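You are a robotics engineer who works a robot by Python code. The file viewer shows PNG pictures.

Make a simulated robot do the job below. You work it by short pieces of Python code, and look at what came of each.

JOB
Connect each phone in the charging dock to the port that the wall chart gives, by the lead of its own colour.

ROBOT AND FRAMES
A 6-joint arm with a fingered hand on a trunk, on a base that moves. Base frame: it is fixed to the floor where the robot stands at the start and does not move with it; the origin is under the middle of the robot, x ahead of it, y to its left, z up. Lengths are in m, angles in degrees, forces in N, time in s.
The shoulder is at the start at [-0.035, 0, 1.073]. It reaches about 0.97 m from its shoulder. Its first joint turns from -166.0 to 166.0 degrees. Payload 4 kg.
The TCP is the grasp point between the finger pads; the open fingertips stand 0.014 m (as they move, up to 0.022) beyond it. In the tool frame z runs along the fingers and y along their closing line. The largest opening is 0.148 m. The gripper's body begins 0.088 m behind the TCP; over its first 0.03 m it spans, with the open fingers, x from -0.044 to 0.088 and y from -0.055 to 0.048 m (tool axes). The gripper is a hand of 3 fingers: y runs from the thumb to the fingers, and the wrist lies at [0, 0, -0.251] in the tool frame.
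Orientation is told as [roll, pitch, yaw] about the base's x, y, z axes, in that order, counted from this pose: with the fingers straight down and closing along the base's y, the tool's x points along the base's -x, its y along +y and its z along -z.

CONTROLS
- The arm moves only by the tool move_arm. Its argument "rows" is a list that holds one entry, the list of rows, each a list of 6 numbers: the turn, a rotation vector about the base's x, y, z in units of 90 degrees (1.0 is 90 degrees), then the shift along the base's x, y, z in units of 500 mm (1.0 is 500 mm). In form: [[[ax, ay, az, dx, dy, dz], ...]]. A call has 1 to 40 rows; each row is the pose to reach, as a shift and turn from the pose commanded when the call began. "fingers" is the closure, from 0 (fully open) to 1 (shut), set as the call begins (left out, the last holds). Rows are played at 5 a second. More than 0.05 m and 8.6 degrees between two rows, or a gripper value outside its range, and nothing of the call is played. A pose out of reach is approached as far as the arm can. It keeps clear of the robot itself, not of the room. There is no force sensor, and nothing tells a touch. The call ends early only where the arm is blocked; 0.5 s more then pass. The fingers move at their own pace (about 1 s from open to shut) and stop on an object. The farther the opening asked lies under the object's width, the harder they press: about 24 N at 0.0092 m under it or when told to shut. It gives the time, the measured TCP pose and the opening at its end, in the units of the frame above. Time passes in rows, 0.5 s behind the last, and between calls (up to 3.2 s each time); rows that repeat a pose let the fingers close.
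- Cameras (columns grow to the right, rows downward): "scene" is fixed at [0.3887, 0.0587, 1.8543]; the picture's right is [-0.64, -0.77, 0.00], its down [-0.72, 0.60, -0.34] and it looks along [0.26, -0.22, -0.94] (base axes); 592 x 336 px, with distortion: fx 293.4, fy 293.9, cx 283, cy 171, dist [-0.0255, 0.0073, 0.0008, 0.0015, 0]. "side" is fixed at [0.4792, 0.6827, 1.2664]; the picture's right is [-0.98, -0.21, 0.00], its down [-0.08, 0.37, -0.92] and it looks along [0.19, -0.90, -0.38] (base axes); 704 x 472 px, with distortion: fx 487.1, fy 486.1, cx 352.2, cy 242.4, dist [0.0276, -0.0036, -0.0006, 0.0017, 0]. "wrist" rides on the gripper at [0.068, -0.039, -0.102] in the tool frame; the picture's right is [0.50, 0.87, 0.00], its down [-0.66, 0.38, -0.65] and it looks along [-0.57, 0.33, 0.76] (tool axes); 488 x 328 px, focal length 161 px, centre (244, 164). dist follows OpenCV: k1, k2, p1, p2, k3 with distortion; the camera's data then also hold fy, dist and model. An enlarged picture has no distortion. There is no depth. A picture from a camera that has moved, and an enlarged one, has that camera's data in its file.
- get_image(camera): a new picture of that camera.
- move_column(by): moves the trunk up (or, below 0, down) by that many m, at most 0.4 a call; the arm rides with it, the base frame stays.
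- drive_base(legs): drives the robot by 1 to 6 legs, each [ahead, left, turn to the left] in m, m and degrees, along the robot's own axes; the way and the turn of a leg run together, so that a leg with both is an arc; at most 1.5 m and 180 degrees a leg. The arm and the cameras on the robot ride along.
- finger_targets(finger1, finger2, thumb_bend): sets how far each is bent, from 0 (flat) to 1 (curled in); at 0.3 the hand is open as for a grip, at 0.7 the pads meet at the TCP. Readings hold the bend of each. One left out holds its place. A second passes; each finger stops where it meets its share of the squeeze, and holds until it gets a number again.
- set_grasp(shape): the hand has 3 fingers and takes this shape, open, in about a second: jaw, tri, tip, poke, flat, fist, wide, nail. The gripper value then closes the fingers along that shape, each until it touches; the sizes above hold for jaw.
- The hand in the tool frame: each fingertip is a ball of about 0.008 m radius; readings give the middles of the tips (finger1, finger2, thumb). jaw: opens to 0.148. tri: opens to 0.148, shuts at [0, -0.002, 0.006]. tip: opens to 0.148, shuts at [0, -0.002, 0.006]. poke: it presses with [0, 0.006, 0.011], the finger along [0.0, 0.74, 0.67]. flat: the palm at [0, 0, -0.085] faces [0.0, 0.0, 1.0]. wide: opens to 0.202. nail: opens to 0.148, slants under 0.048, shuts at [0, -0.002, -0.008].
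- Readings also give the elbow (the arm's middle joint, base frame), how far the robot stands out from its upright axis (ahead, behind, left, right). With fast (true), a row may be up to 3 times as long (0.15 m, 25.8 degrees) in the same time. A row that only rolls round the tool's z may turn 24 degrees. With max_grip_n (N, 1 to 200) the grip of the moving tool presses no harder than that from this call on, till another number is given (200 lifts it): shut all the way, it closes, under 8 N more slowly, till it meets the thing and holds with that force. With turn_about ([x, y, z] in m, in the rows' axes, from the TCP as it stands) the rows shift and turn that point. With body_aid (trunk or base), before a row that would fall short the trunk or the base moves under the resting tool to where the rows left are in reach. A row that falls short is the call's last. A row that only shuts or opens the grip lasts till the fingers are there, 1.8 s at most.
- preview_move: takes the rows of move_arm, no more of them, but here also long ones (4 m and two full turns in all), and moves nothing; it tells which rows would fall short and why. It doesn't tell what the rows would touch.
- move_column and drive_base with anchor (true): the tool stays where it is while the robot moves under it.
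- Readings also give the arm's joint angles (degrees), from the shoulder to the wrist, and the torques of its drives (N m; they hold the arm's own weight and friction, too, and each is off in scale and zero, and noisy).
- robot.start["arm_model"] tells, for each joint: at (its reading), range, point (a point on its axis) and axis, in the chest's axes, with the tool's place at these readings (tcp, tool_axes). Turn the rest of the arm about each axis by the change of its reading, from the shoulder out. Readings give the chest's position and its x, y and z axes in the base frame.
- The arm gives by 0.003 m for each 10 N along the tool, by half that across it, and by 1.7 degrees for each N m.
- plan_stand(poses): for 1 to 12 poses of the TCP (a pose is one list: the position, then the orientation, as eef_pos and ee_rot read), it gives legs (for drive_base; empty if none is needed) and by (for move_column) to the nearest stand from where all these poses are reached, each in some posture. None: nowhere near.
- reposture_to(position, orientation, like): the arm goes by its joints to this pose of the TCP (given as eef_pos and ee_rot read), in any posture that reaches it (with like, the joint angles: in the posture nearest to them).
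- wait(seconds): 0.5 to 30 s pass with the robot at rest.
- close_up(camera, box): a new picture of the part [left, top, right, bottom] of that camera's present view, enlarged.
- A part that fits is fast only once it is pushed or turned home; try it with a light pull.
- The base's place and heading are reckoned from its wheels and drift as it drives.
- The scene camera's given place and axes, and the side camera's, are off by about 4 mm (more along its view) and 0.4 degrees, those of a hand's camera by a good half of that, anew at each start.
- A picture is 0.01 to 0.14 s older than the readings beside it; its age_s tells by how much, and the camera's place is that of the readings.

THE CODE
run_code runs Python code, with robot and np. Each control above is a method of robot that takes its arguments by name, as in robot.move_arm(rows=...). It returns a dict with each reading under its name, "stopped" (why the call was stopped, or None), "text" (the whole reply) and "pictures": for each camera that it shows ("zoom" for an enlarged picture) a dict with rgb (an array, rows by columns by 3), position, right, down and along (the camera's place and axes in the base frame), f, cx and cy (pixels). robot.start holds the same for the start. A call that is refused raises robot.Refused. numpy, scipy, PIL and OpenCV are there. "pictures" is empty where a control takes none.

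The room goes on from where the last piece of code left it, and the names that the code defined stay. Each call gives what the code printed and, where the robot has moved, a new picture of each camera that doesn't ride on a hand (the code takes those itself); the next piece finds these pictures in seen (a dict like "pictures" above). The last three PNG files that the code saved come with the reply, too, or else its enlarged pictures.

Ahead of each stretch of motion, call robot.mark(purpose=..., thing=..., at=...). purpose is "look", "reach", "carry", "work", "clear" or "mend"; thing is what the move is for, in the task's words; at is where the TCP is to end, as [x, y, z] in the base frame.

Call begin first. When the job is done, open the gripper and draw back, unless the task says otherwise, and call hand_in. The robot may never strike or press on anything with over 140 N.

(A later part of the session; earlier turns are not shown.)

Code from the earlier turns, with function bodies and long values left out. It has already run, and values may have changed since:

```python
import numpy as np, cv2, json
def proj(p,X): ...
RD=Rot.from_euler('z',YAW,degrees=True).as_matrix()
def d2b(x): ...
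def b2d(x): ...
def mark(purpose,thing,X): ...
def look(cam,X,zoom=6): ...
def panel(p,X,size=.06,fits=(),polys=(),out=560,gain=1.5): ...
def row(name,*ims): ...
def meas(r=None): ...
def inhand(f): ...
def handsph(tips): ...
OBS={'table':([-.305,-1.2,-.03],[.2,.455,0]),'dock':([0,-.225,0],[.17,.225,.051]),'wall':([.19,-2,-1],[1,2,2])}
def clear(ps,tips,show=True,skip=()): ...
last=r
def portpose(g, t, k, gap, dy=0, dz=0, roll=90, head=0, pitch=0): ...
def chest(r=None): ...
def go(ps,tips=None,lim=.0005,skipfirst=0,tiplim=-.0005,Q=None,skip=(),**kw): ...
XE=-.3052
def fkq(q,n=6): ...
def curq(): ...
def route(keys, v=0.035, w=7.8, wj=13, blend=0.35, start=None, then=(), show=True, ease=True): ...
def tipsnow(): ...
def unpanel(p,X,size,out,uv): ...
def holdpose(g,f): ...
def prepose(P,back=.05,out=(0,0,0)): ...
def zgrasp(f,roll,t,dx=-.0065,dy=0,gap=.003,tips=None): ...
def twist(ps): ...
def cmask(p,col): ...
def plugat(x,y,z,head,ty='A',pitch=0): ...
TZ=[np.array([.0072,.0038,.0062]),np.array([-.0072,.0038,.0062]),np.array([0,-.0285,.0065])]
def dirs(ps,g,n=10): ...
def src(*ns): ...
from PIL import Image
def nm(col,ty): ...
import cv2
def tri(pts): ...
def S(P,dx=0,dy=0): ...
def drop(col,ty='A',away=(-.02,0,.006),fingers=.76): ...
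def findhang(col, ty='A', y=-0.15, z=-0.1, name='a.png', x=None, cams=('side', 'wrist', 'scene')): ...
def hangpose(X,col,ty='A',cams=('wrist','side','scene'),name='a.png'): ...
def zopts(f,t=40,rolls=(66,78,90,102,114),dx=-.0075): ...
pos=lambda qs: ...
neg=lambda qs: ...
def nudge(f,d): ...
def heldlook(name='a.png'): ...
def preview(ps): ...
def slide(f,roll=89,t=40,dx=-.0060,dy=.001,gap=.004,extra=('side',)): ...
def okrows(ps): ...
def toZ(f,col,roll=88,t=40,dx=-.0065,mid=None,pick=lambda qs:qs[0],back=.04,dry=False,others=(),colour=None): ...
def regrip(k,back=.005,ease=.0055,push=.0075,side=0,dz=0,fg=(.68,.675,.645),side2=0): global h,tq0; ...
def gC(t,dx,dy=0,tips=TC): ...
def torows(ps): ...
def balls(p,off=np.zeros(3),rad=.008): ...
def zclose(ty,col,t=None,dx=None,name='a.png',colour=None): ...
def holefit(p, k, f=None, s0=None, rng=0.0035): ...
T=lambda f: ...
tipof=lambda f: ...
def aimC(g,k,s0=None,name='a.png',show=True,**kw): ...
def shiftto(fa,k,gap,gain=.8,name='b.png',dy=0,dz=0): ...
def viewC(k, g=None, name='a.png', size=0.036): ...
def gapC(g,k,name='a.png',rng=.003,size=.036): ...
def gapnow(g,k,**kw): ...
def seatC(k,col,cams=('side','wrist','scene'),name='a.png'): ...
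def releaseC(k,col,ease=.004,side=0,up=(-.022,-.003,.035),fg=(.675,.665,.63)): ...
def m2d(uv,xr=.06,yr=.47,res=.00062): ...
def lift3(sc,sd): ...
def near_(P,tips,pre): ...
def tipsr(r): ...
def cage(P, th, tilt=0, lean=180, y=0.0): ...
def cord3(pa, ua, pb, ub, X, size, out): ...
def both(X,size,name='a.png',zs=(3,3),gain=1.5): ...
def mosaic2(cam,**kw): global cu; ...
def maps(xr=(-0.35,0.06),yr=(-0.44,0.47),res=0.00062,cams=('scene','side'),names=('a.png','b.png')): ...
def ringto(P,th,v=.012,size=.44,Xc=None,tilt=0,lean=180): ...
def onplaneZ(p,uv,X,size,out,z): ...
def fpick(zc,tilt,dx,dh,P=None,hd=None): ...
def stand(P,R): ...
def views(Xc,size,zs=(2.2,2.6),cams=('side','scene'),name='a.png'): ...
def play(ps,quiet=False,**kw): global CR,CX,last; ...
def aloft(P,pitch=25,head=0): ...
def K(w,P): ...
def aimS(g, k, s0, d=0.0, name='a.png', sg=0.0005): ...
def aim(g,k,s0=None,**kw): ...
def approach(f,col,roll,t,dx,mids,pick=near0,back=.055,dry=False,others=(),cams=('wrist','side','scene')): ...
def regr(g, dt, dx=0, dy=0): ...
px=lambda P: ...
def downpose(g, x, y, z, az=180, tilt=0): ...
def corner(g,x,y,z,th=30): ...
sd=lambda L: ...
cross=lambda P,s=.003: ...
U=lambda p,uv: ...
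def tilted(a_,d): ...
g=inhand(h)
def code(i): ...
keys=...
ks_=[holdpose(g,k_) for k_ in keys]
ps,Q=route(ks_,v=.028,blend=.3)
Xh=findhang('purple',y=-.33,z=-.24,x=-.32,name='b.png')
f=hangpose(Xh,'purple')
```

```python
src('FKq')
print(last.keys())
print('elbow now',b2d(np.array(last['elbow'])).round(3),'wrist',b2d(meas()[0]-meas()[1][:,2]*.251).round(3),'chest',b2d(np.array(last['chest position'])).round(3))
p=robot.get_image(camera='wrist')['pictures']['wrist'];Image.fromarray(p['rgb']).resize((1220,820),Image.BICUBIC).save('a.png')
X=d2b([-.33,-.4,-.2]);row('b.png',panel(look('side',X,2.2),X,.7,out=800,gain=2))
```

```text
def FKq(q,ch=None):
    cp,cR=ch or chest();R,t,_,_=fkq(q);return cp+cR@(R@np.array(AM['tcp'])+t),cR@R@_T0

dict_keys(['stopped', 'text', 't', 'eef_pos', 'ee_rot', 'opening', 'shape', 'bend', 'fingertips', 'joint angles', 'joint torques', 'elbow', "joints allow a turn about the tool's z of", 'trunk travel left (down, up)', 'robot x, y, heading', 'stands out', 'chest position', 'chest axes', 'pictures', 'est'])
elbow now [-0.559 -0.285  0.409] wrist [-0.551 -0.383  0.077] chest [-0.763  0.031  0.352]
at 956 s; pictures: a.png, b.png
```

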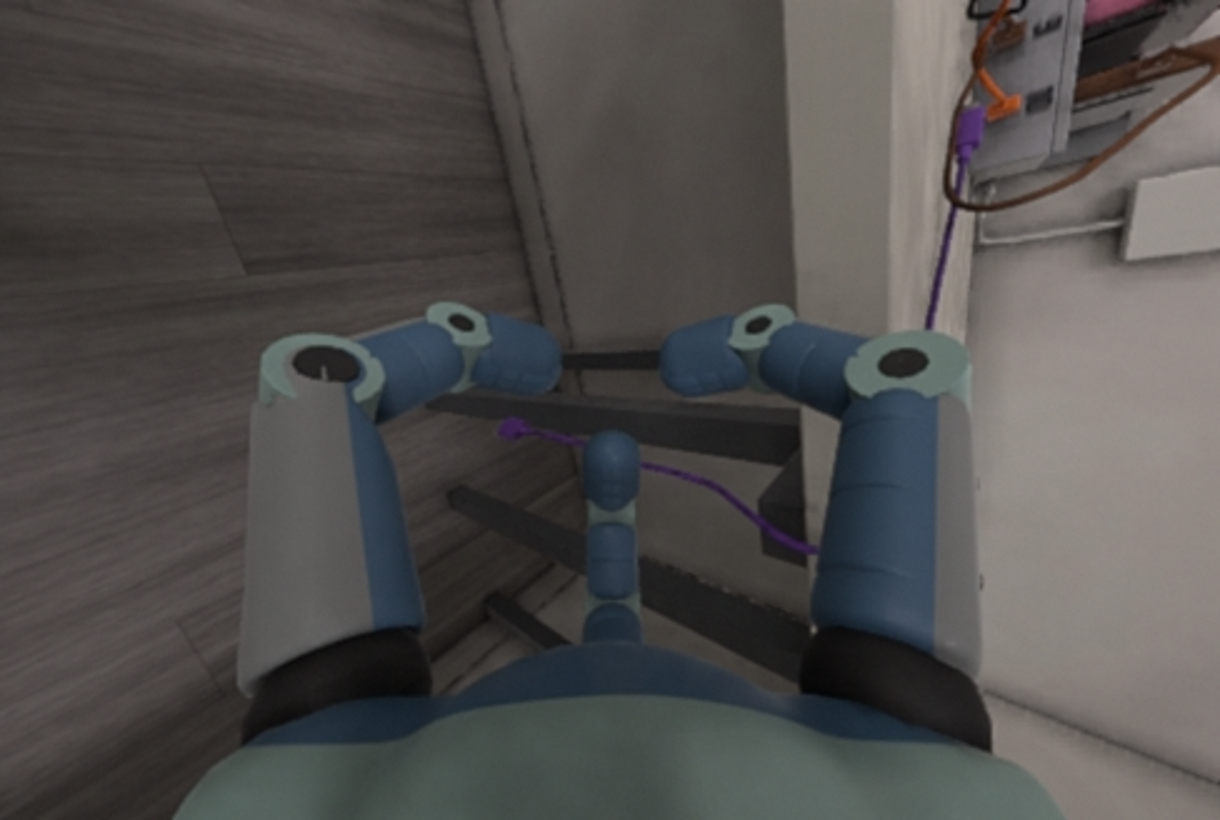

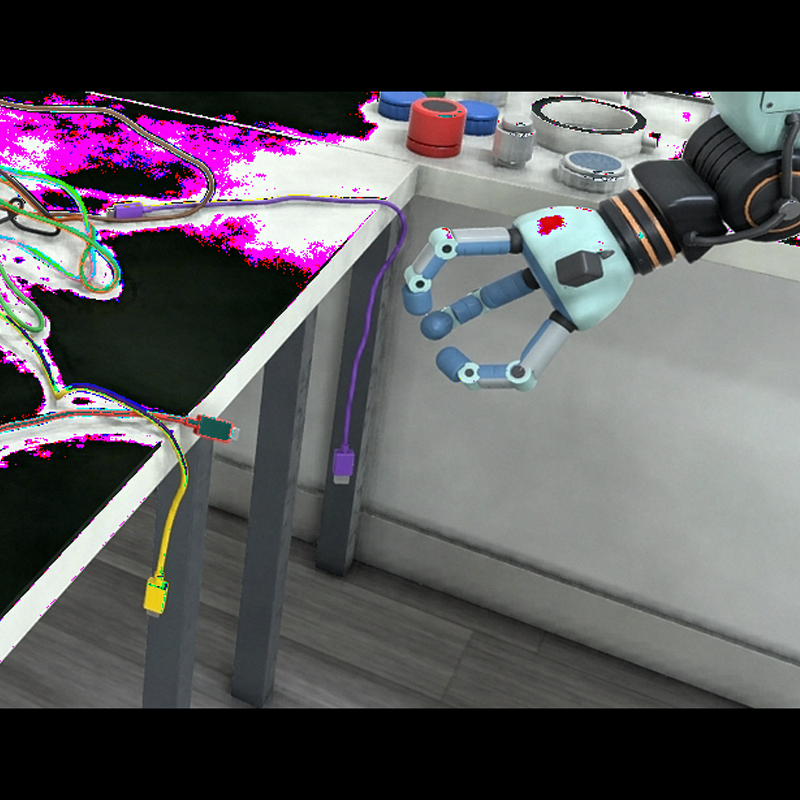

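```python
pS=look('side',X,2.2);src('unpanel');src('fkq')
def rayz(p,q,z):
    d=p['along']+p['right']*(q[0]-p['cx'])/p['f']+p['down']*(q[1]-p['cy'])/p['f'];o=b2d(p['position']);dd=d@RD;return o+dd*(z-o[2])/dd[2]
for px in ((232,697),(265,706),(273,692),(316,570),(343,576),(355,562)): print(px,rayz(pS,unpanel(pS,X,.7,800,px),-.7997).round(3))
```

```text
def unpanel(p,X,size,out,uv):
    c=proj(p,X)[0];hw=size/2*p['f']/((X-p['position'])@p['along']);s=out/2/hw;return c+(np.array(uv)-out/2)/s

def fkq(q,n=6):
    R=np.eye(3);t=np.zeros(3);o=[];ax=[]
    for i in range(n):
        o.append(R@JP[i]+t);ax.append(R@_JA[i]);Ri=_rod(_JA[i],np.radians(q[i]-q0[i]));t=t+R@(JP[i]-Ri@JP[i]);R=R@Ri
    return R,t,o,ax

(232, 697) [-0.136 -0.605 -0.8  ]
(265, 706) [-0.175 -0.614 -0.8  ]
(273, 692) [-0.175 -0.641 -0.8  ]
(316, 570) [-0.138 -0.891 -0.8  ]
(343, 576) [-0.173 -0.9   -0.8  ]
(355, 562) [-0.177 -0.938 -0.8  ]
at 956 s; pictures: 2827_zoom.png
```

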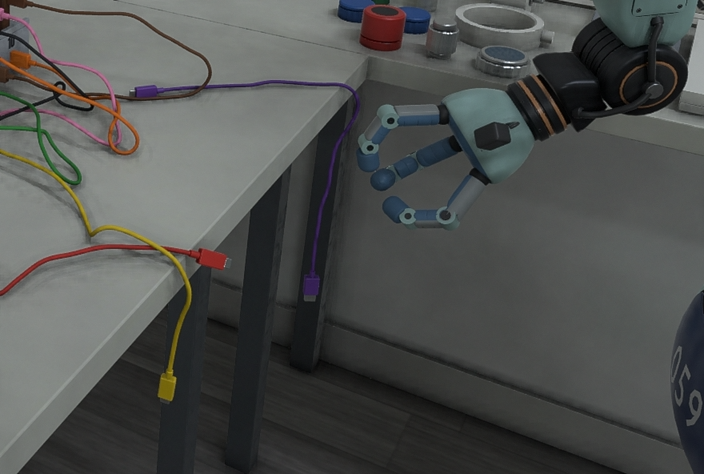

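```python
OBS['cordP']=([-.328,-.362,-.2],[-.298,-.338,0.005])
for roll in (68,72):
  G=zgrasp(f,roll,40,dx=-.0065,gap=.005,tips=TZ);Pp=prepose(G,.04);print(roll,b2d(Pp[0]).round(3),S(Pp));clear([G],TZ);clear([Pp],TZ)
mids=[(.15,(-.395,-.28,-.10)),(.8,(-.385,-.315,-.19))]
toZ(f,'purple',71,40,-.0065,mid=mids,pick=pos,dry=True);None
```

```text
68 [-0.339 -0.337 -0.207] [[80, 92, 81, 109, 52, 99], [80, 92, 81, -71, -52, -81]]
cordP:8.6 f2L0@0 | cordP:13.7 f2L2@0
tab2:27.2 wrist@0 | cordP:6.1 f2L1@0 | cordP:0.9 f2L2@0
72 [-0.339 -0.339 -0.207] [[80, 92, 77, 102, 52, 102], [80, 92, 77, -78, -52, -78]]
tab2:26.6 wrist@0 | cordP:6.9 f2L0@0 | cordP:13.7 f2L2@0
tab2:11.6 wrist@0 | cordP:4.4 f2L1@0 | cordP:-0.6 f2L2@0
rows 31 variant 0 7.8 from [  84.   62. -112.] to [104.  52. 101.] twist (221, 222) q3 97.0
plug (np.float64(0.0162), 'nail2', 30) (np.float64(0.1297), 'f2L1', 2) at grasp (7.4, 'f2L0', 'cordP') []
tab2:15.5 wrist@30 | parts:18.3 wrist@0 | cordP:4.8 f2L1@30 | cordP:-0.3 f2L2@30
not played
at 956 s; pictures: scene, side
```

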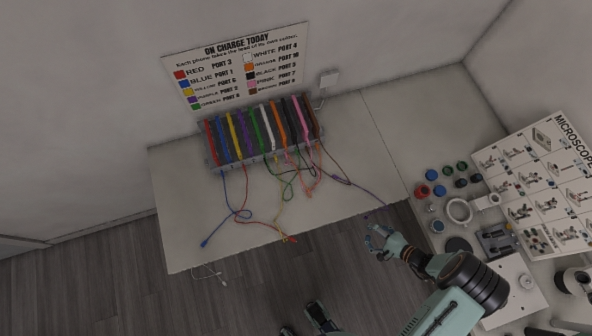

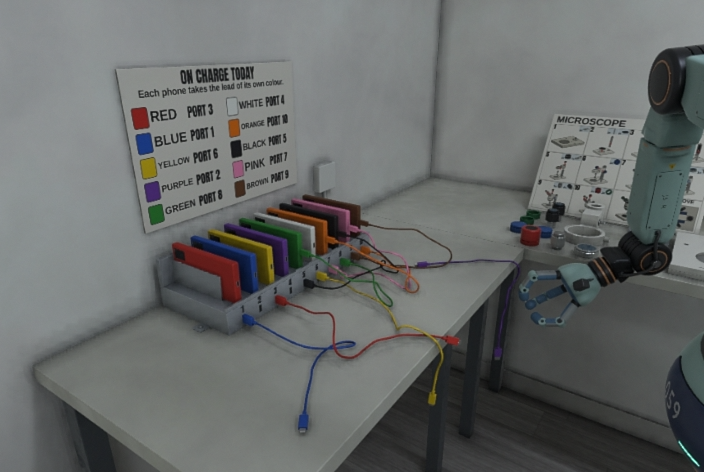

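```python
C_,RAD,N=handsph(TZ);print([(n,c.round(3).tolist(),round(r,3)) for c,r,n in zip(C_,RAD,N) if n in('wrist','cam')])
X=meas()[0]-meas()[1][:,2]*.251;pS=look('side',X,4);pC=look('scene',X,3)
cp_,cR_=chest();R_,t_,o_,ax_=fkq(curq());a5=cR_@ax_[4];print('axis5',(a5@RD).round(2))
L=[np.array([X-a5*.05,X+a5*.05])]+[np.array([X+a5*s+(meas()[1][:,2]*np.cos(u)+np.cross(a5,meas()[1][:,2])*np.sin(u))*.045 for u in np.linspace(0,6.3,30)]) for s in (-.05,.05)]
row('a.png',panel(pS,X,.3,[],L,out=650,gain=1.5),panel(pC,X,.3,[],L,out=650,gain=1.5))
```

```text
[('wrist', [0.0, 0.0, -0.122], np.float64(0.04)), ('wrist', [0.0, 0.0, -0.14], np.float64(0.04)), ('wrist', [0.0, 0.0, -0.17], np.float64(0.036)), ('wrist', [0.0, 0.0, -0.2], np.float64(0.042)), ('wrist', [0.0, 0.0, -0.251], np.float64(0.055)), ('cam', [0.073, -0.042, -0.108], np.float64(0.02)), ('cam', [0.05, -0.029, -0.115], np.float64(0.01))]
axis5 [ 0.55 -0.82  0.14]
at 956 s; pictures: a.png
```

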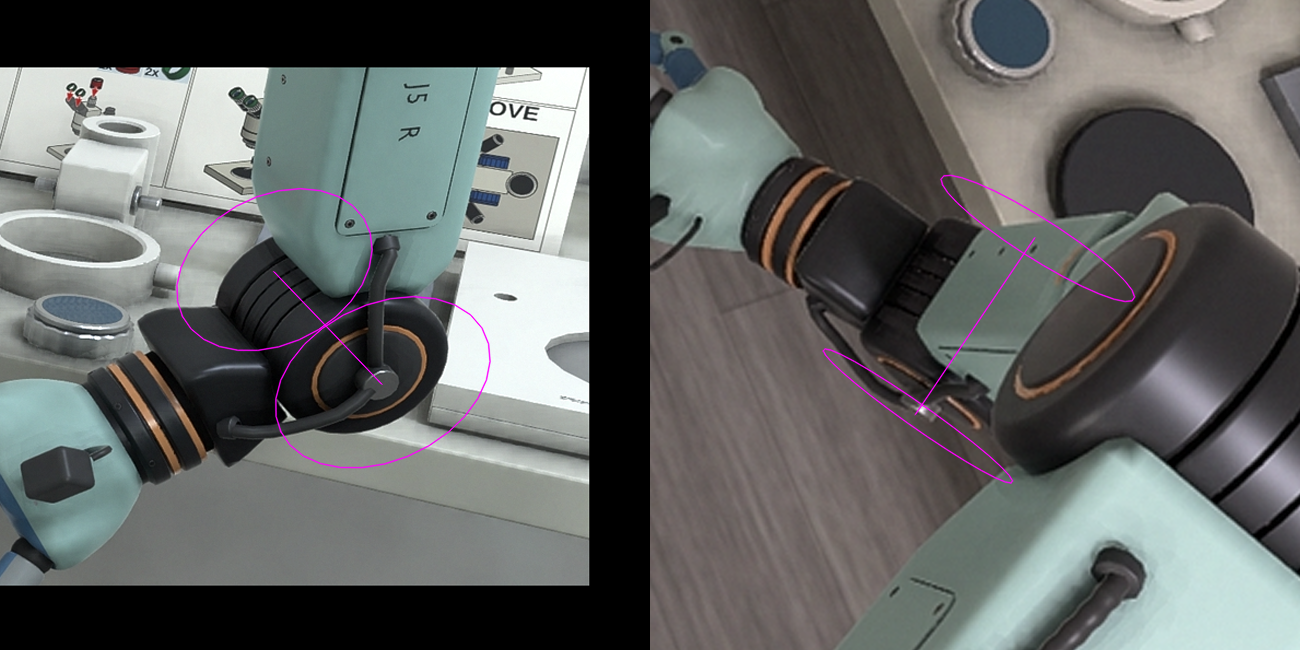

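```python
print(rayz(pC,unpanel(pC,X,.3,650,(895-650,60)),0).round(3),rayz(pC,unpanel(pC,X,.3,650,(975-650,205)),0).round(3))
OBS['cordP']=([-.328,-.362,-.12],[-.298,-.338,0.005])
f=toZ(f,'purple',71,40,-.0065,mid=mids,pick=pos)
```

```text
[-0.43 -0.44  0.  ] [-0.508 -0.446  0.   ]
rows 31 variant 0 7.8 from [  84.   62. -112.] to [104.  52. 101.] twist (221, 222) q3 97.0
plug (np.float64(0.0162), 'nail2', 30) (np.float64(0.1297), 'f2L1', 2) at grasp (29.6, 'wrist', 'tab2') []
tab2:15.5 wrist@30 | parts:18.3 wrist@0
t 964.2  D [-339.4 -338.5 -207.1] read-cmd [-0.5  0.4 -0.6] bend [0.69, 0.7, 0.59] tips [[8.1, 3.4, 5.9], [-6.8, 3.7, 7.1], [0.0, -28.3, 6.1]] F [ 2.7 -0.8 -3.4]
 pos mm [-298.7 -346.7 -243.7] head,pitch,roll [-111.8  -88.4  127.8] sd [0.3  0.86 0.17 0.39 0.23 1.19] inl 0.82/101
  moved [-0.1 -2.7 -2.9]
balls f1,f2,th in plug [[-26.3, 31.3, 30.4], [-36.9, 21.3, 27.2], [-32.4, 36.7, -1.3]] wrist dir [-0.64  0.72  0.25]
at 964 s; pictures: scene, side, a.png
```

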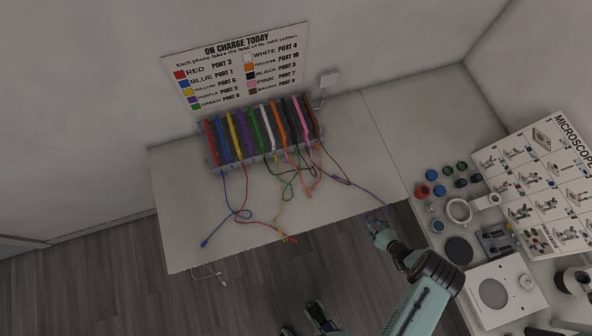

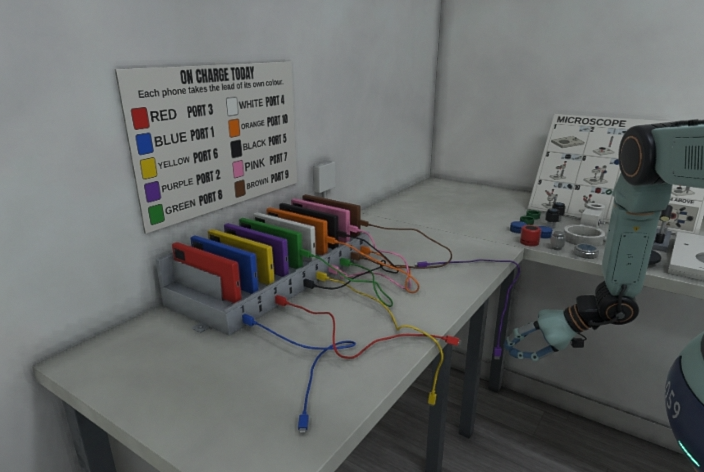

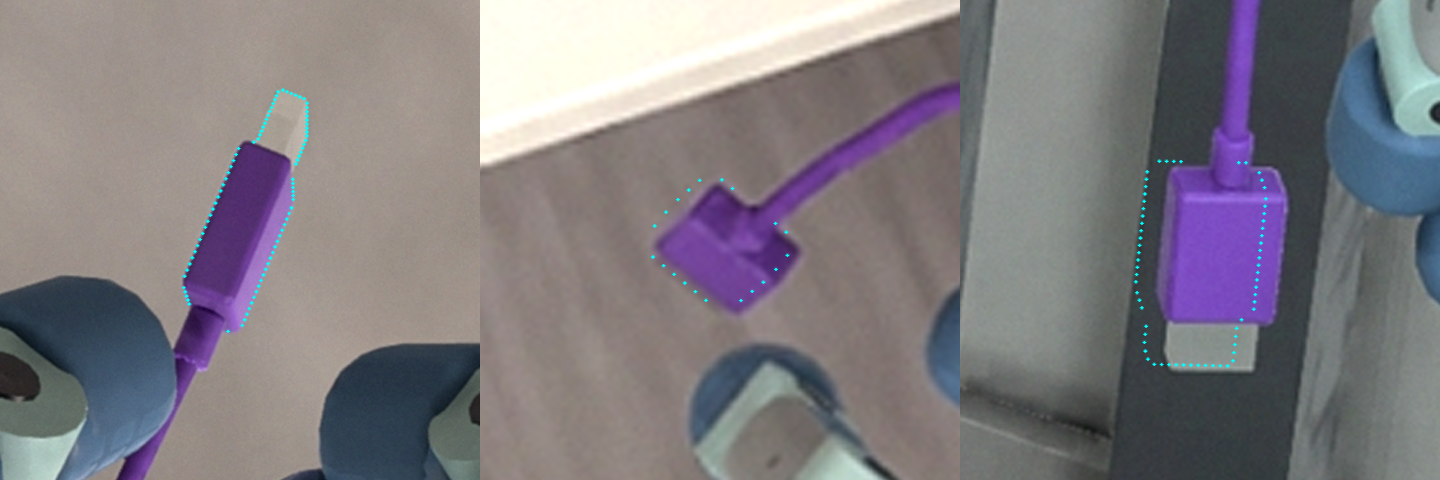

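```python
f=slide(f,73,40,-.0065,dy=.0005,extra=('side','scene'));clear([meas()],TZ);None
```

```text
(np.float64(0.0018), 'f2L2', 5)
tab2:14.3 wrist@1
 pos mm [-300.  -346.5 -244.1] head,pitch,roll [-90.9 -88.7 148.6] sd [0.19 0.86 0.09 0.36 0.17 1.21] inl 0.76/103
  moved [0.4 1.  0.8]
balls f1,f2,th in plug [[-0.9, 0.1, 15.6], [-11.4, -10.1, 12.8], [-7.2, 4.5, -16.2]] wrist dir [-0.65  0.72  0.23]
tab2:22.9 wrist@0
at 966 s; pictures: scene, side, a.png
```

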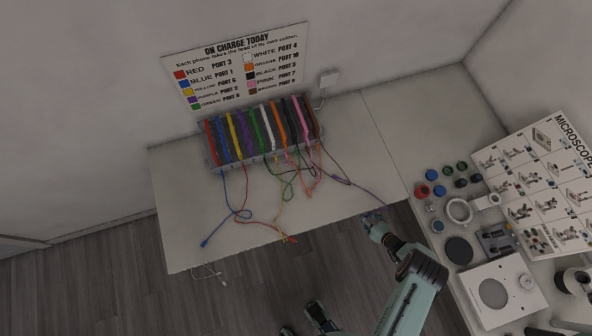

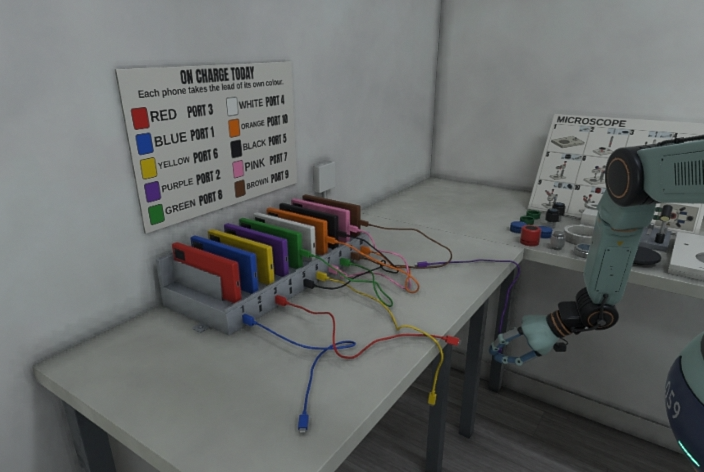

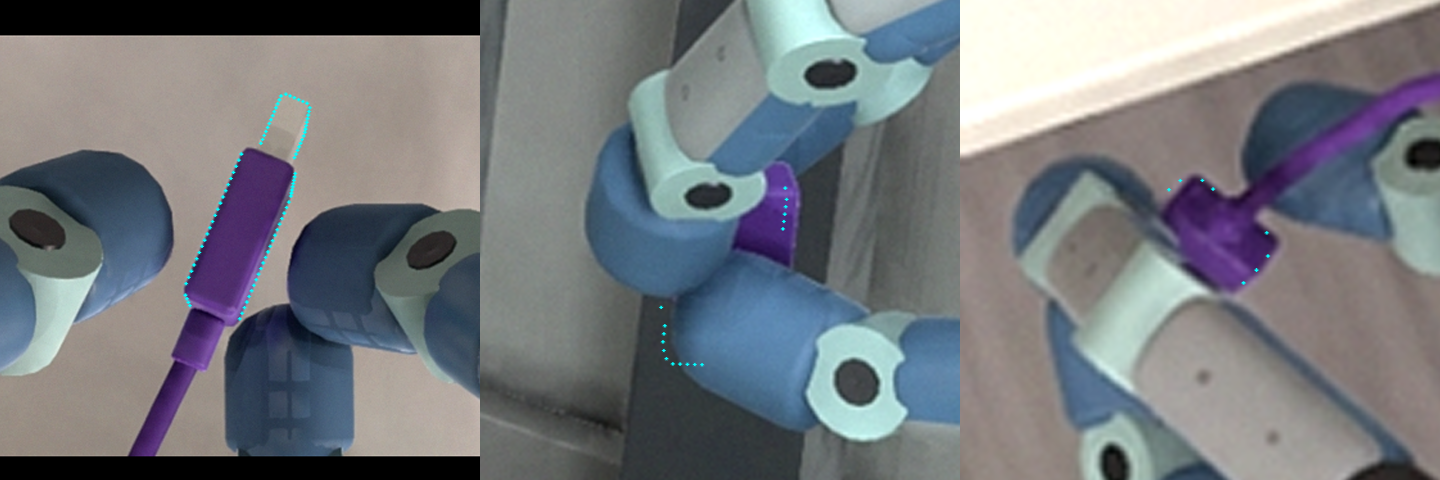

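```python
nudge(f,[-.0002,.0009,0]);h=zclose('A','purple',t=40)
```

```text
t 967.3  D [-307.3 -336.3 -233.1] read-cmd [-0.9  1.5 -1.2] bend [0.68, 0.68, 0.7] tips [[7.4, 9.6, 6.6], [-7.8, 8.5, 6.2], [0.7, -8.9, 6.5]] F [ 3.7 -0.8 -4.2]
inl 0.81/72
balls f1,f2,th in plug [[-0.8, 2.7, 9.4], [-12.0, -7.6, 7.9], [-6.2, -0.7, -9.2]] wrist dir [-0.7   0.71  0.07]
at 967 s; pictures: scene, side, a.png
```

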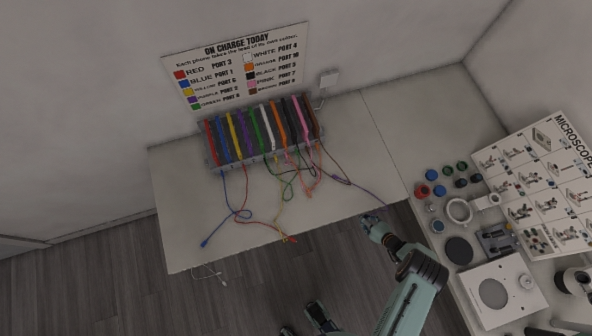

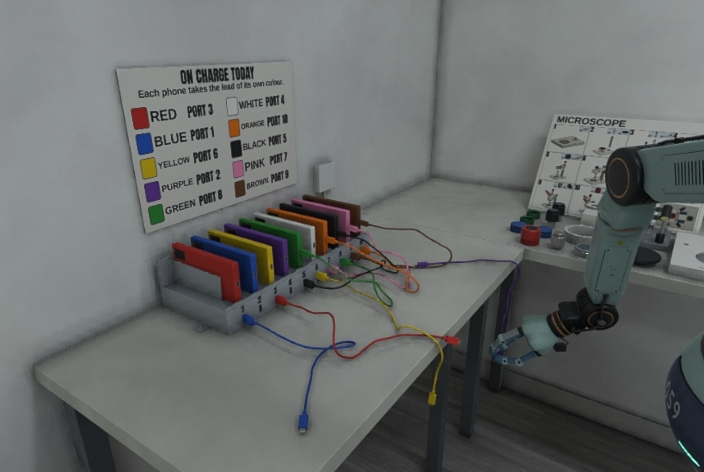

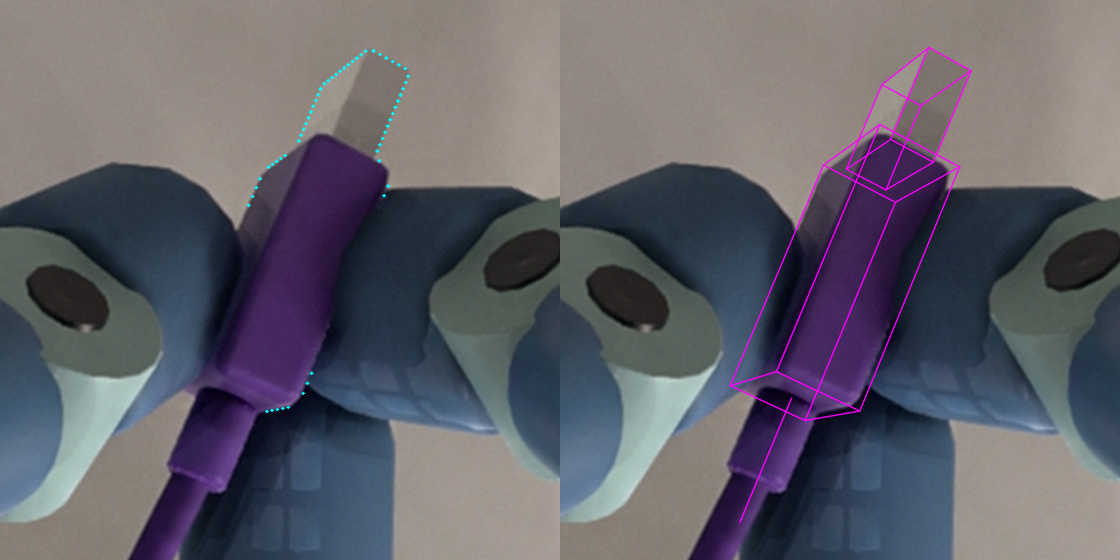

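```python
g=inhand(h);tn=tipsnow();OBS.pop('cordP')
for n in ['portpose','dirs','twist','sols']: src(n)
for gap in (.008,-.009): P=portpose(g,'A',2,gap,pitch=-2);print(gap,S(P),end=' ');clear([P],tn)
qa=curq();print(qa.round())
for P in ((-.36,-.32,.1),(-.36,-.3,.3),(-.36,-.27,.5),(-.365,-.05,.515),(-.365,.19,.515),(-.325,.19,.34),(-.18,.18,.255)):
    for w in ([0,30,90],[0,50,90],[0,30,-90],[0,60,-90]):
        try:
            k_=K(w,P);fw=k_[1]@g['R'];print(P,w,S(k_)[:1],'tool z',(k_[1][:,2]@RD).round(2),'nose',(fw[:,0]@RD).round(2))
        except Exception as e: print(P,w,e)
```

```text
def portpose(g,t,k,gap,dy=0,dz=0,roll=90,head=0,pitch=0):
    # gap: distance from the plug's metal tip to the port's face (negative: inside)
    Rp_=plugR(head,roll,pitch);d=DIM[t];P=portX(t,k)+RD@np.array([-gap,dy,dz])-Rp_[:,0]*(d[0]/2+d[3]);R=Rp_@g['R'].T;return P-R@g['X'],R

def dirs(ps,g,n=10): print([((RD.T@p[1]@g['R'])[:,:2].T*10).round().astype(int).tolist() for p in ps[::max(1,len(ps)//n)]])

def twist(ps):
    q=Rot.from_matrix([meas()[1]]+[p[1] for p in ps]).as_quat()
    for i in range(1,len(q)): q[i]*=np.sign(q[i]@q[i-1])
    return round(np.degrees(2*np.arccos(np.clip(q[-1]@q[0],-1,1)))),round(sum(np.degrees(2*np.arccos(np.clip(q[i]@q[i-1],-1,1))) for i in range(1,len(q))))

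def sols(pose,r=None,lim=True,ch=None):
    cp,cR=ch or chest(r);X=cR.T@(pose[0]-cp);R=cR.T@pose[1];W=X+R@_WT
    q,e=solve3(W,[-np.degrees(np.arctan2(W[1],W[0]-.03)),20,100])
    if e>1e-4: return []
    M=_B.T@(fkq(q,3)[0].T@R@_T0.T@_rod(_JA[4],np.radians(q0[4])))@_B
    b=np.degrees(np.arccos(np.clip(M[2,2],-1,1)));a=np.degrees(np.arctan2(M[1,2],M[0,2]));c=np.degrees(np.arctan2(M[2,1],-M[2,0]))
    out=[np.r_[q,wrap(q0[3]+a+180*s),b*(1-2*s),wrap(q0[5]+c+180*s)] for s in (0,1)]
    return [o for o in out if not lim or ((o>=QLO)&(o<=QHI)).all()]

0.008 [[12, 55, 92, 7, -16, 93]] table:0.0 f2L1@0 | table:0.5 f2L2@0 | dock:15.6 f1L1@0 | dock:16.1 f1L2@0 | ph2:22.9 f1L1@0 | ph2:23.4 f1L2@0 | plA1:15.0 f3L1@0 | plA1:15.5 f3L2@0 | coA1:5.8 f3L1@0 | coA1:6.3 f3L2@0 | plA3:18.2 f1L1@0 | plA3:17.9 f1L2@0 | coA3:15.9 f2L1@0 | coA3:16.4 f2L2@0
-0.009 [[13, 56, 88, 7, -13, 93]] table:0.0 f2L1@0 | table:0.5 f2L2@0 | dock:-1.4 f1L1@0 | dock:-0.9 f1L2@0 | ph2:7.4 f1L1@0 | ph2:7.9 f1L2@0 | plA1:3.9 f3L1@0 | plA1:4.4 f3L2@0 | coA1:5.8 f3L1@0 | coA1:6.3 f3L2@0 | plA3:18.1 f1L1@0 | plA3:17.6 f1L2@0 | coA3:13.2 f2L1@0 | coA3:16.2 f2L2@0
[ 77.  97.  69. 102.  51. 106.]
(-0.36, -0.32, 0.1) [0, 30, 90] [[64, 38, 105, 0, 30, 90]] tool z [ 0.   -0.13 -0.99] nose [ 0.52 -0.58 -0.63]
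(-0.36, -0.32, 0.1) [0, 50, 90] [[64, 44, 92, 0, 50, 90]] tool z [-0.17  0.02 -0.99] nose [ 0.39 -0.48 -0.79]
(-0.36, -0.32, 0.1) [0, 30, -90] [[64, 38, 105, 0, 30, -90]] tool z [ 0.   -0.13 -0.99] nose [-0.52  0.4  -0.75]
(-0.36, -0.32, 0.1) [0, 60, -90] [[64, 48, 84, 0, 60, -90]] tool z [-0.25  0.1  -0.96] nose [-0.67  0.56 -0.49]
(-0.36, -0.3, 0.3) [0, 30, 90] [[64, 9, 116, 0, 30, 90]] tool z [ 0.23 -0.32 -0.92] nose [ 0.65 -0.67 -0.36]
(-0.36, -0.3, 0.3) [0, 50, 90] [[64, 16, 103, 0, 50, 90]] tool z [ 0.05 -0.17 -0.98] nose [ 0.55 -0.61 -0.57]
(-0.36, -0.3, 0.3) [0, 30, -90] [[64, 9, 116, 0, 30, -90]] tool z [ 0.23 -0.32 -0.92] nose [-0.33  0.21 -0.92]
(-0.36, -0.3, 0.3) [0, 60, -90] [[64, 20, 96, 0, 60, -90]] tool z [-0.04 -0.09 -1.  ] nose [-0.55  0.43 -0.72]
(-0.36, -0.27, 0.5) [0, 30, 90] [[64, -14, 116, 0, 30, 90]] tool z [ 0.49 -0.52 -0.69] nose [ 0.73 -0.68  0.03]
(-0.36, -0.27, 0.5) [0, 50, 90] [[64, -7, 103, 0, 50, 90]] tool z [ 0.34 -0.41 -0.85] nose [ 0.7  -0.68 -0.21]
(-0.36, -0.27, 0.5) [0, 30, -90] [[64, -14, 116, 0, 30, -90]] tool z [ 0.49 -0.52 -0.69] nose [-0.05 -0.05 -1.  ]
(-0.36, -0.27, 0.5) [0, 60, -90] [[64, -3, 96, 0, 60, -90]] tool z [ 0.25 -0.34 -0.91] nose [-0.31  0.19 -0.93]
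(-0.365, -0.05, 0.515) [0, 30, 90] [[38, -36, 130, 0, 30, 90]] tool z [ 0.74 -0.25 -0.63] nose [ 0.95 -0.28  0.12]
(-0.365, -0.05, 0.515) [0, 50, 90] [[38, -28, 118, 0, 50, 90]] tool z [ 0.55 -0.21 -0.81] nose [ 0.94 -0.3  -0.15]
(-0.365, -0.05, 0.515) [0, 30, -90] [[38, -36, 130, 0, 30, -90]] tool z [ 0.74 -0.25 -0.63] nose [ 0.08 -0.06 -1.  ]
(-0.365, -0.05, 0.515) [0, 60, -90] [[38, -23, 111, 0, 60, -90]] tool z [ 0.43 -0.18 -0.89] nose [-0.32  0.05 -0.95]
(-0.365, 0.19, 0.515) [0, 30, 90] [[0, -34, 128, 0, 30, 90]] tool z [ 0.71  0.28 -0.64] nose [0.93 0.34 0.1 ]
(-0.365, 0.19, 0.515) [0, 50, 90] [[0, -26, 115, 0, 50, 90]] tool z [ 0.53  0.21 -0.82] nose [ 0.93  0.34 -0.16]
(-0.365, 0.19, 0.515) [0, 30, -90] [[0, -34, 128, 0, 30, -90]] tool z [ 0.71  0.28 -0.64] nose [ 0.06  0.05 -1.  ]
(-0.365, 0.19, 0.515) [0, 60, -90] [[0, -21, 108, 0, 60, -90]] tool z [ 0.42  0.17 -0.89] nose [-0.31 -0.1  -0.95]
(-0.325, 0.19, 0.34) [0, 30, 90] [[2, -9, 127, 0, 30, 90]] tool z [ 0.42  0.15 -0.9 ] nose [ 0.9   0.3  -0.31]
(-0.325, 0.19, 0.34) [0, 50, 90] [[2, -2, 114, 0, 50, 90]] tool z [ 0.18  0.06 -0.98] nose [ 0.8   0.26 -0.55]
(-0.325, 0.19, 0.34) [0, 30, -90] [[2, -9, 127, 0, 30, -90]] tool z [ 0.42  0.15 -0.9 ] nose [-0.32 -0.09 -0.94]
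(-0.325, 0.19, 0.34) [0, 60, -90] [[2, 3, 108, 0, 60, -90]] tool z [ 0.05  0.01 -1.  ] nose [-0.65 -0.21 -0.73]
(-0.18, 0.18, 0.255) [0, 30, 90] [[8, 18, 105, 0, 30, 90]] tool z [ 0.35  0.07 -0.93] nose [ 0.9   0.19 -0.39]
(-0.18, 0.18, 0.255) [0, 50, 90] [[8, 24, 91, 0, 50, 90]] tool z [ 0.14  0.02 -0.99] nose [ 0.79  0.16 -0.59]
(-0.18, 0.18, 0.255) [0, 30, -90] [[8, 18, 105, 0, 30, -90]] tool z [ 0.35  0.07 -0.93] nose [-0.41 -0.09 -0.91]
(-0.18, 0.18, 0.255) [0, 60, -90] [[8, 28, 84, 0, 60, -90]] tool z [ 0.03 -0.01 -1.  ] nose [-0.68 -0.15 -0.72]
at 967 s; pictures: none, as the robot has not moved
```

```python
keys=[K([100,50,105],(-.345,-.325,-.215)),K([72,42,100],(-.385,-.305,-.07)),K([35,34,95],(-.375,-.325,.09)),K([5,30,90],(-.365,-.39,.3)),K([0,35,90],(-.36,-.37,.43)),K([0,38,90],(-.365,-.27,.52))]
print([S(k_)[0] for k_ in keys])
ps,Q=route(keys,v=.035,blend=.45);print(twist(ps),Q.min(0).round(),Q.max(0).round(),okrows(ps));clear(ps,tipsnow());dirs(ps,g,8)
assert okrows(ps) and len(ps)<=40
mark('carry',nm('purple','A'),portpose(g,'A',2,.008)[0]);go(ps,Q=Q)
views([-.3,-.25,.2],.8,zs=(1.4,1.4))
```

```text
[[80, 92, 78, 100, 50, 105], [81, 66, 99, 72, 42, 100], [74, 40, 106, 35, 34, 95], [72, 17, 106, 5, 30, 90], [71, 4, 104, 0, 35, 90], [64, -13, 110, 0, 38, 90]]
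rows 29 keys [[102, 51, 106], [100, 50, 105], [72, 42, 100], [35, 34, 95], [5, 30, 90], [0, 35, 90], [0, 38, 90]] later []
(145, 155) [ 64. -13.  71.   0.  31.  90.] [ 81.  96. 110. 102.  51. 106.] True
tab2:3.3 cam@6 | parts:13.0 cam@8
[[[0, 0, -10], [-10, -3, 0]], [[-1, 0, -10], [-9, -5, 1]], [[-1, -2, -10], [-7, -7, 2]], [[0, -4, -9], [-4, -8, 4]], [[1, -6, -8], [-1, -8, 6]], [[3, -7, -6], [1, -6, 8]], [[5, -8, -4], [2, -3, 9]], [[6, -8, -2], [3, -1, 10]], [[6, -8, -1], [2, 0, 10]], [[7, -7, 0], [1, 1, 10]]]
tab2:3.3 cam@6 | parts:13.0 cam@8
t 973.6  D [-365. -270.  520.] read-cmd [-1.8  0.   0.2] bend [0.69, 0.68, 0.7] tips [[7.0, 8.4, 6.3], [-7.6, 8.1, 6.5], [-0.1, -9.8, 7.3]] F [-14.4  14.3  13.5]
at 974 s; pictures: scene, side, a.png
```

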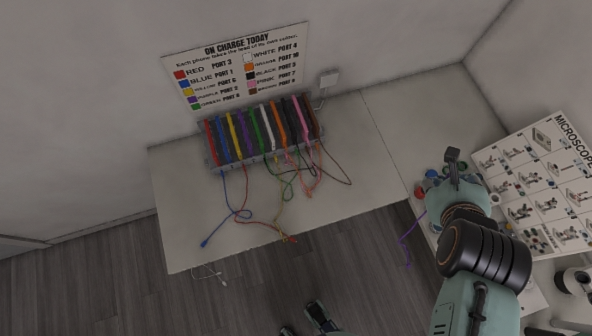

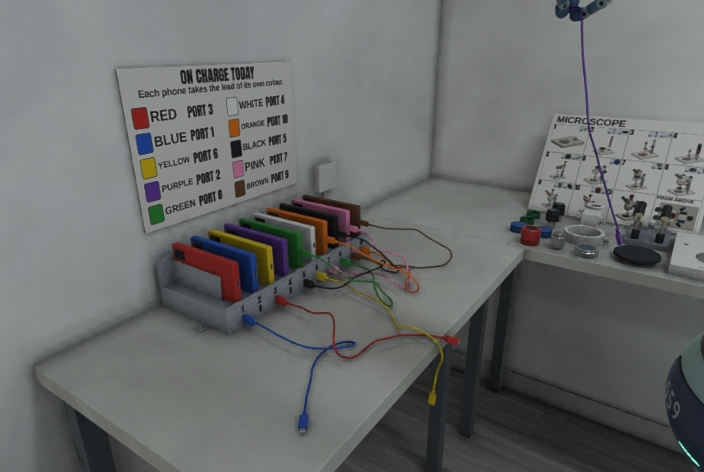

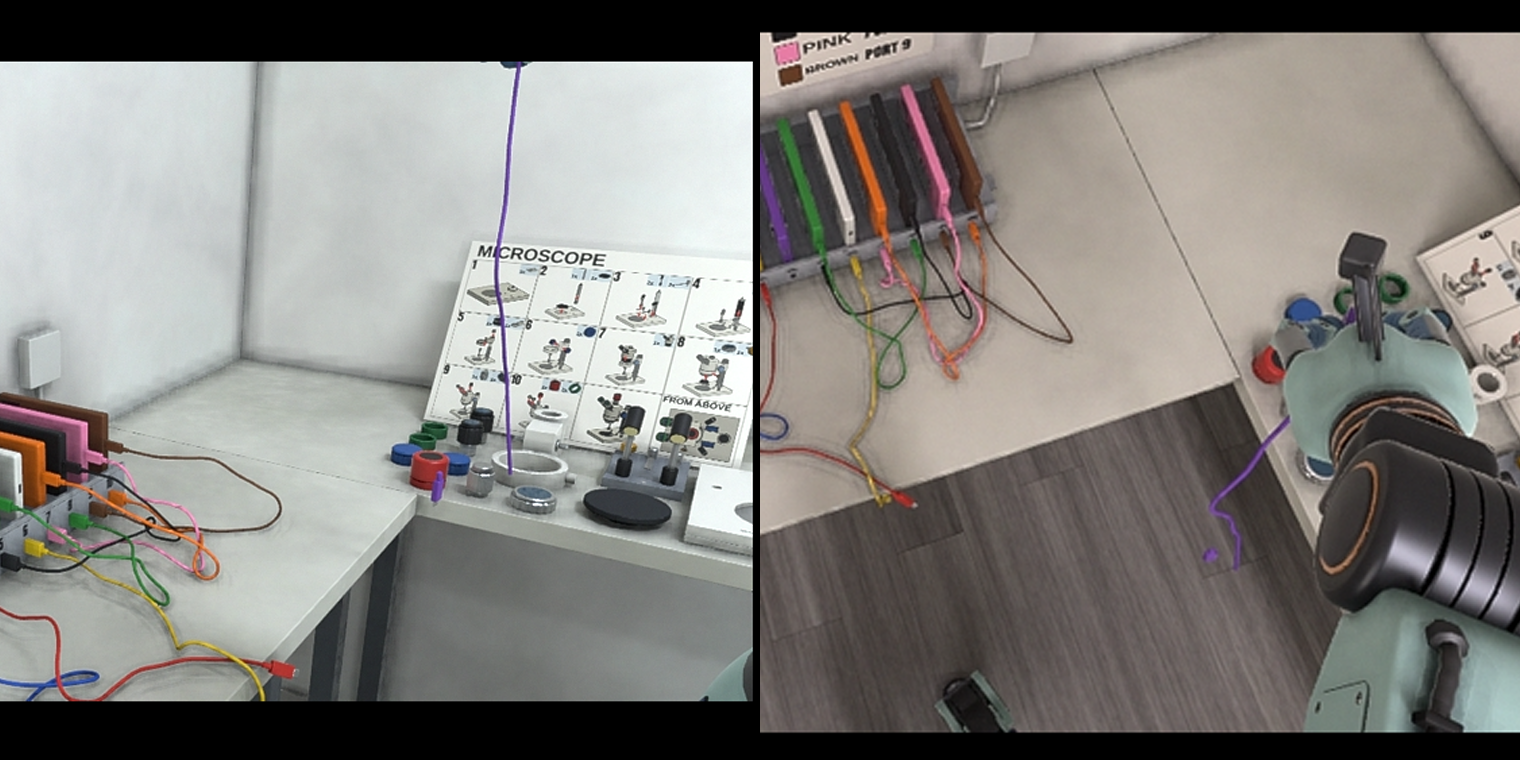

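```python
keys=[K([0,40,90],(-.375,-.05,.525)),K([0,40,90],(-.38,.195,.51))]
ps,Q=route(keys,v=.03,blend=.6);print(Q.min(0).round(),Q.max(0).round(),okrows(ps))
assert okrows(ps);go(ps,Q=Q)
views([-.36,.19,.15],.7,zs=(1.2,1.6))
```

```text
rows 18 keys [[0, 38, 90], [0, 40, 90], [0, 40, 90]] later []
[ -1. -38. 111.  -0.  38.  90.] [ 64. -14. 127.  -0.  40.  90.] False
Traceback (most recent call last):
  File "code646", line 3, in <module>
    assert okrows(ps);go(ps,Q=Q)
           ~~~~~~^^^^
AssertionError
at 977 s; pictures: scene, side
```

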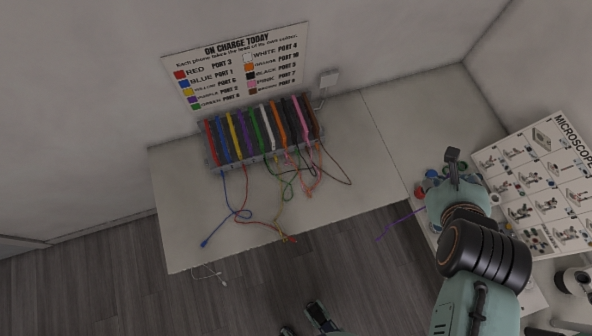

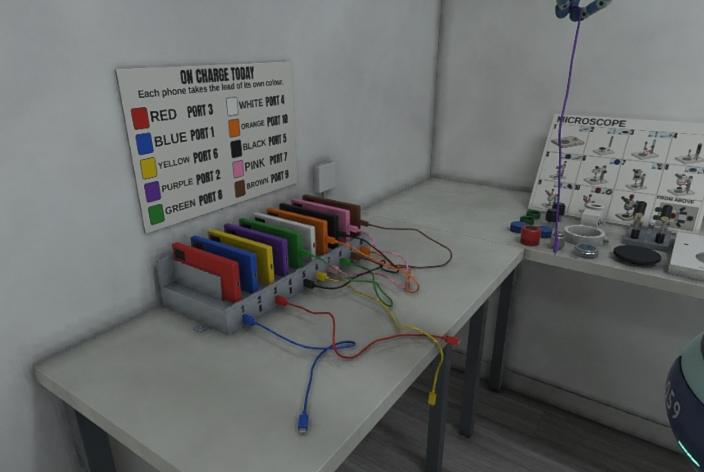

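```python
preview(ps)
for w5,x_,z_ in ((30,-.365,.515),(50,-.365,.52),(55,-.36,.515),(40,-.35,.515),(50,-.375,.5),(60,-.375,.5)):
    keys=[K([0,w5,90],(x_,-.05,z_)),K([0,w5,90],(x_,.195,z_-.01))]
    ps,Q=route(keys,v=.03,blend=.6,show=False);print(w5,x_,z_,Q.min(0).round(),Q.max(0).round(),okrows(ps))
```

```text
would fall short: row 2, 3, 4, 5, 6, 7, 8, 9, 10, 11, 12, 13, 14, 15, 16, 17, 18 (row 2: the arm would meet the robot's body; short by 0.017 m and 2.0 degrees; another posture of the arm reaches the last pose; with body_aid the robot looks for a place from which the rows are in reach)
fingertips at the last pose, as now bent (base frame): [[0.482, 0.13, 1.309], [0.471, 0.13, 1.299], [0.477, 0.148,
30 -0.365 0.515 [ -0. -39. 111.  -0.  30.  90.] [ 64. -14. 132.  -0.  38.  90.] False
50 -0.365 0.52 [ -0. -31. 111.  -0.  38.  90.] [ 64. -14. 119.  -0.  50.  90.] False
55 -0.36 0.515 [ -0. -27. 111.  -0.  39.  90.] [ 64. -14. 115.  -0.  55.  90.] False
40 -0.35 0.515 [  0. -32. 111.  -0.  38.  90.] [ 64. -14. 124.  -0.  40.  90.] False
50 -0.375 0.5 [ -1. -31. 111.  -0.  38.  90.] [ 64. -14. 122.  -0.  50.  90.] False
60 -0.375 0.5 [ -1. -26. 110.  -0.  39.  90.] [ 64. -14. 115.  -0.  60.  90.] False
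at 980 s; pictures: scene, side
```

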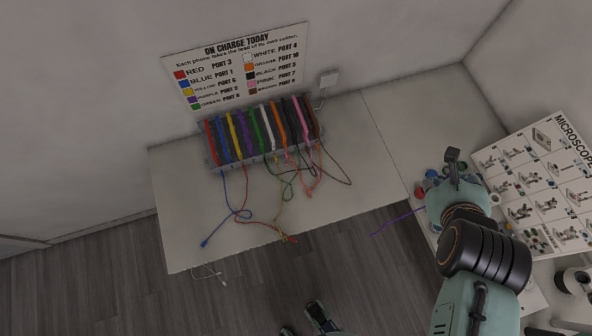

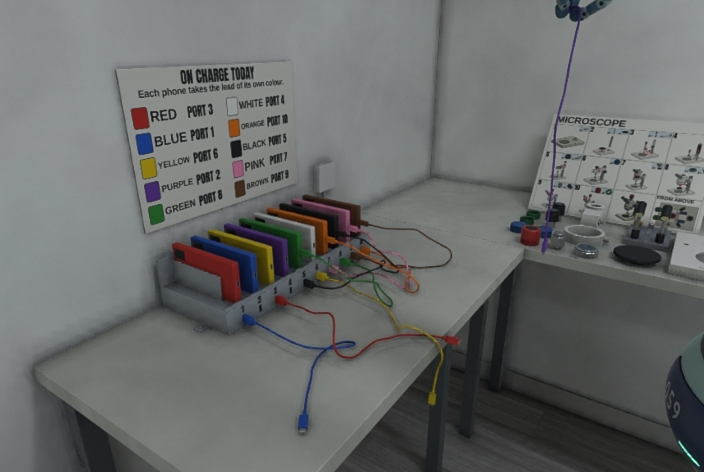

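```python
for w5,x_,z_ in ((50,-.38,.33),(60,-.385,.33),(45,-.385,.28),(55,-.385,.36)):
    keys=[K([0,45,90],(-.385,-.24,z_+.07)),K([0,w5,90],(x_,-.05,z_)),K([0,w5,90],(x_+.005,.19,z_-.01))]
    ps,Q=route(keys,v=.03,blend=.6,show=False);print(w5,x_,z_,len(ps),Q.min(0).round(),Q.max(0).round(),okrows(ps));dirs(ps,g,3)
```

```text
50 -0.38 0.33 21 [ -0. -13. 111.  -0.  38.  90.] [ 64.  -5. 126.   0.  50.  90.] True
[[[7, -7, 0], [1, 1, 10]], [[7, -5, -4], [5, -1, 9]], [[8, -1, -6], [6, 1, 8]]]
60 -0.385 0.33 21 [ -0. -13. 111.  -0.  38.  90.] [ 64.  -0. 121.   0.  60.  90.] True
[[[7, -7, 0], [1, 1, 10]], [[7, -5, -5], [5, -1, 9]], [[7, -1, -7], [7, 1, 7]]]
45 -0.385 0.28 23 [ -0. -13. 111.  -0.  38.  90.] [ 64.   0. 129.   0.  45.  90.] True
[[[7, -7, 0], [1, 1, 10]], [[7, -6, -5], [5, -2, 9]], [[8, -2, -6], [6, 0, 8]], [[7, 3, -6], [6, 3, 8]]]
55 -0.385 0.36 20 [ -1. -13. 111.  -0.  39.  90.] [ 64.  -8. 124.   0.  55.  90.] True
[[[7, -7, 0], [1, 1, 10]], [[8, -5, -4], [4, -1, 9]], [[8, -1, -6], [6, 1, 8]], [[8, 3, -6], [5, 3, 8]]]
at 980 s; pictures: scene, side
```

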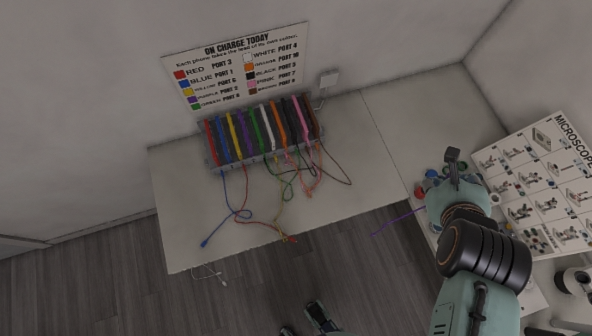

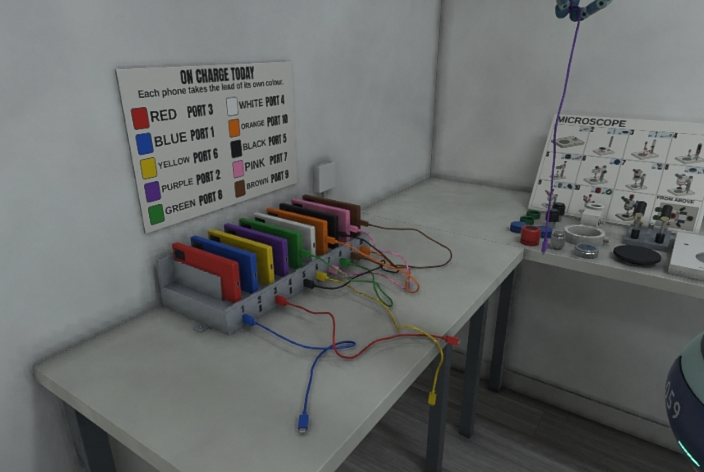

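```python
pS,pC=seen['side'],seen['scene'];pS['cam']='side';pC['cam']='scene'
X=d2b([-.33,-.22,.05]);pS,pC=look('side',X,3),look('scene',X,3)
def blob(p,col,X,r):
    m=cmask(p,col).astype(np.uint8);dt=cv2.distanceTransform(m,cv2.DIST_L2,5);q=proj(p,X)[0];R_=r*p['f']/((X-p['position'])@p['along']);yy,xx=np.mgrid[:m.shape[0],:m.shape[1]];dt[(xx-q[0])**2+(yy-q[1])**2>R_**2]=0
    ys,xs=np.where(dt>dt.max()*.8);return np.array([xs.mean(),ys.mean()])
Xc=tri([(p,blob(p,'purple',X,.1)) for p in (pS,pC)]);print(b2d(Xc).round(3));row('a.png',*[panel(p,Xc,.2,out=500,gain=1.6) for p in (pS,pC)])
```

```text
[-0.387 -0.262  0.091]
at 980 s; pictures: a.png
```

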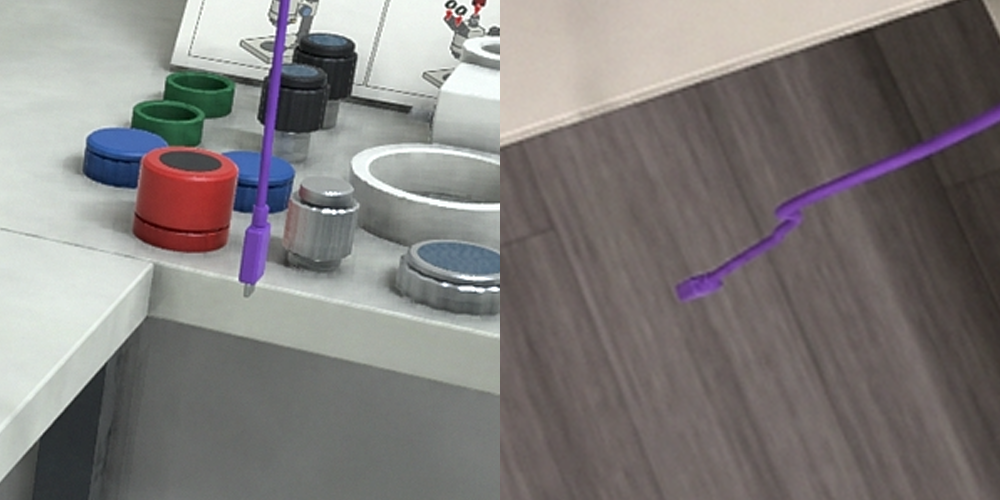

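```python
keys=[K([0,45,90],(-.385,-.24,.41)),K([0,50,90],(-.38,-.05,.335)),K([0,45,90],(-.365,.185,.31))]
ps,Q=route(keys,v=.028,blend=.6);print(Q.min(0).round(),Q.max(0).round(),okrows(ps))
assert okrows(ps);go(ps,Q=Q)
views([-.36,.15,.05],.7,zs=(1.2,1.6))
```

```text
rows 22 keys [[0, 38, 90], [0, 45, 90], [0, 50, 90], [0, 45, 90]] later []
[  1. -13. 111.  -0.  38.  90.] [ 64.  -5. 127.   0.  49.  90.] True

t 984.5  D [-365.  185.  310.] read-cmd [-1.3 -0.4 -0.1] bend [0.68, 0.68, 0.7] tips [[7.0, 8.4, 6.3], [-8.7, 8.7, 7.1], [-0.5, -8.7, 6.4]] F [-5.4 -2.7 16.2]
at 985 s; pictures: scene, side, a.png
```

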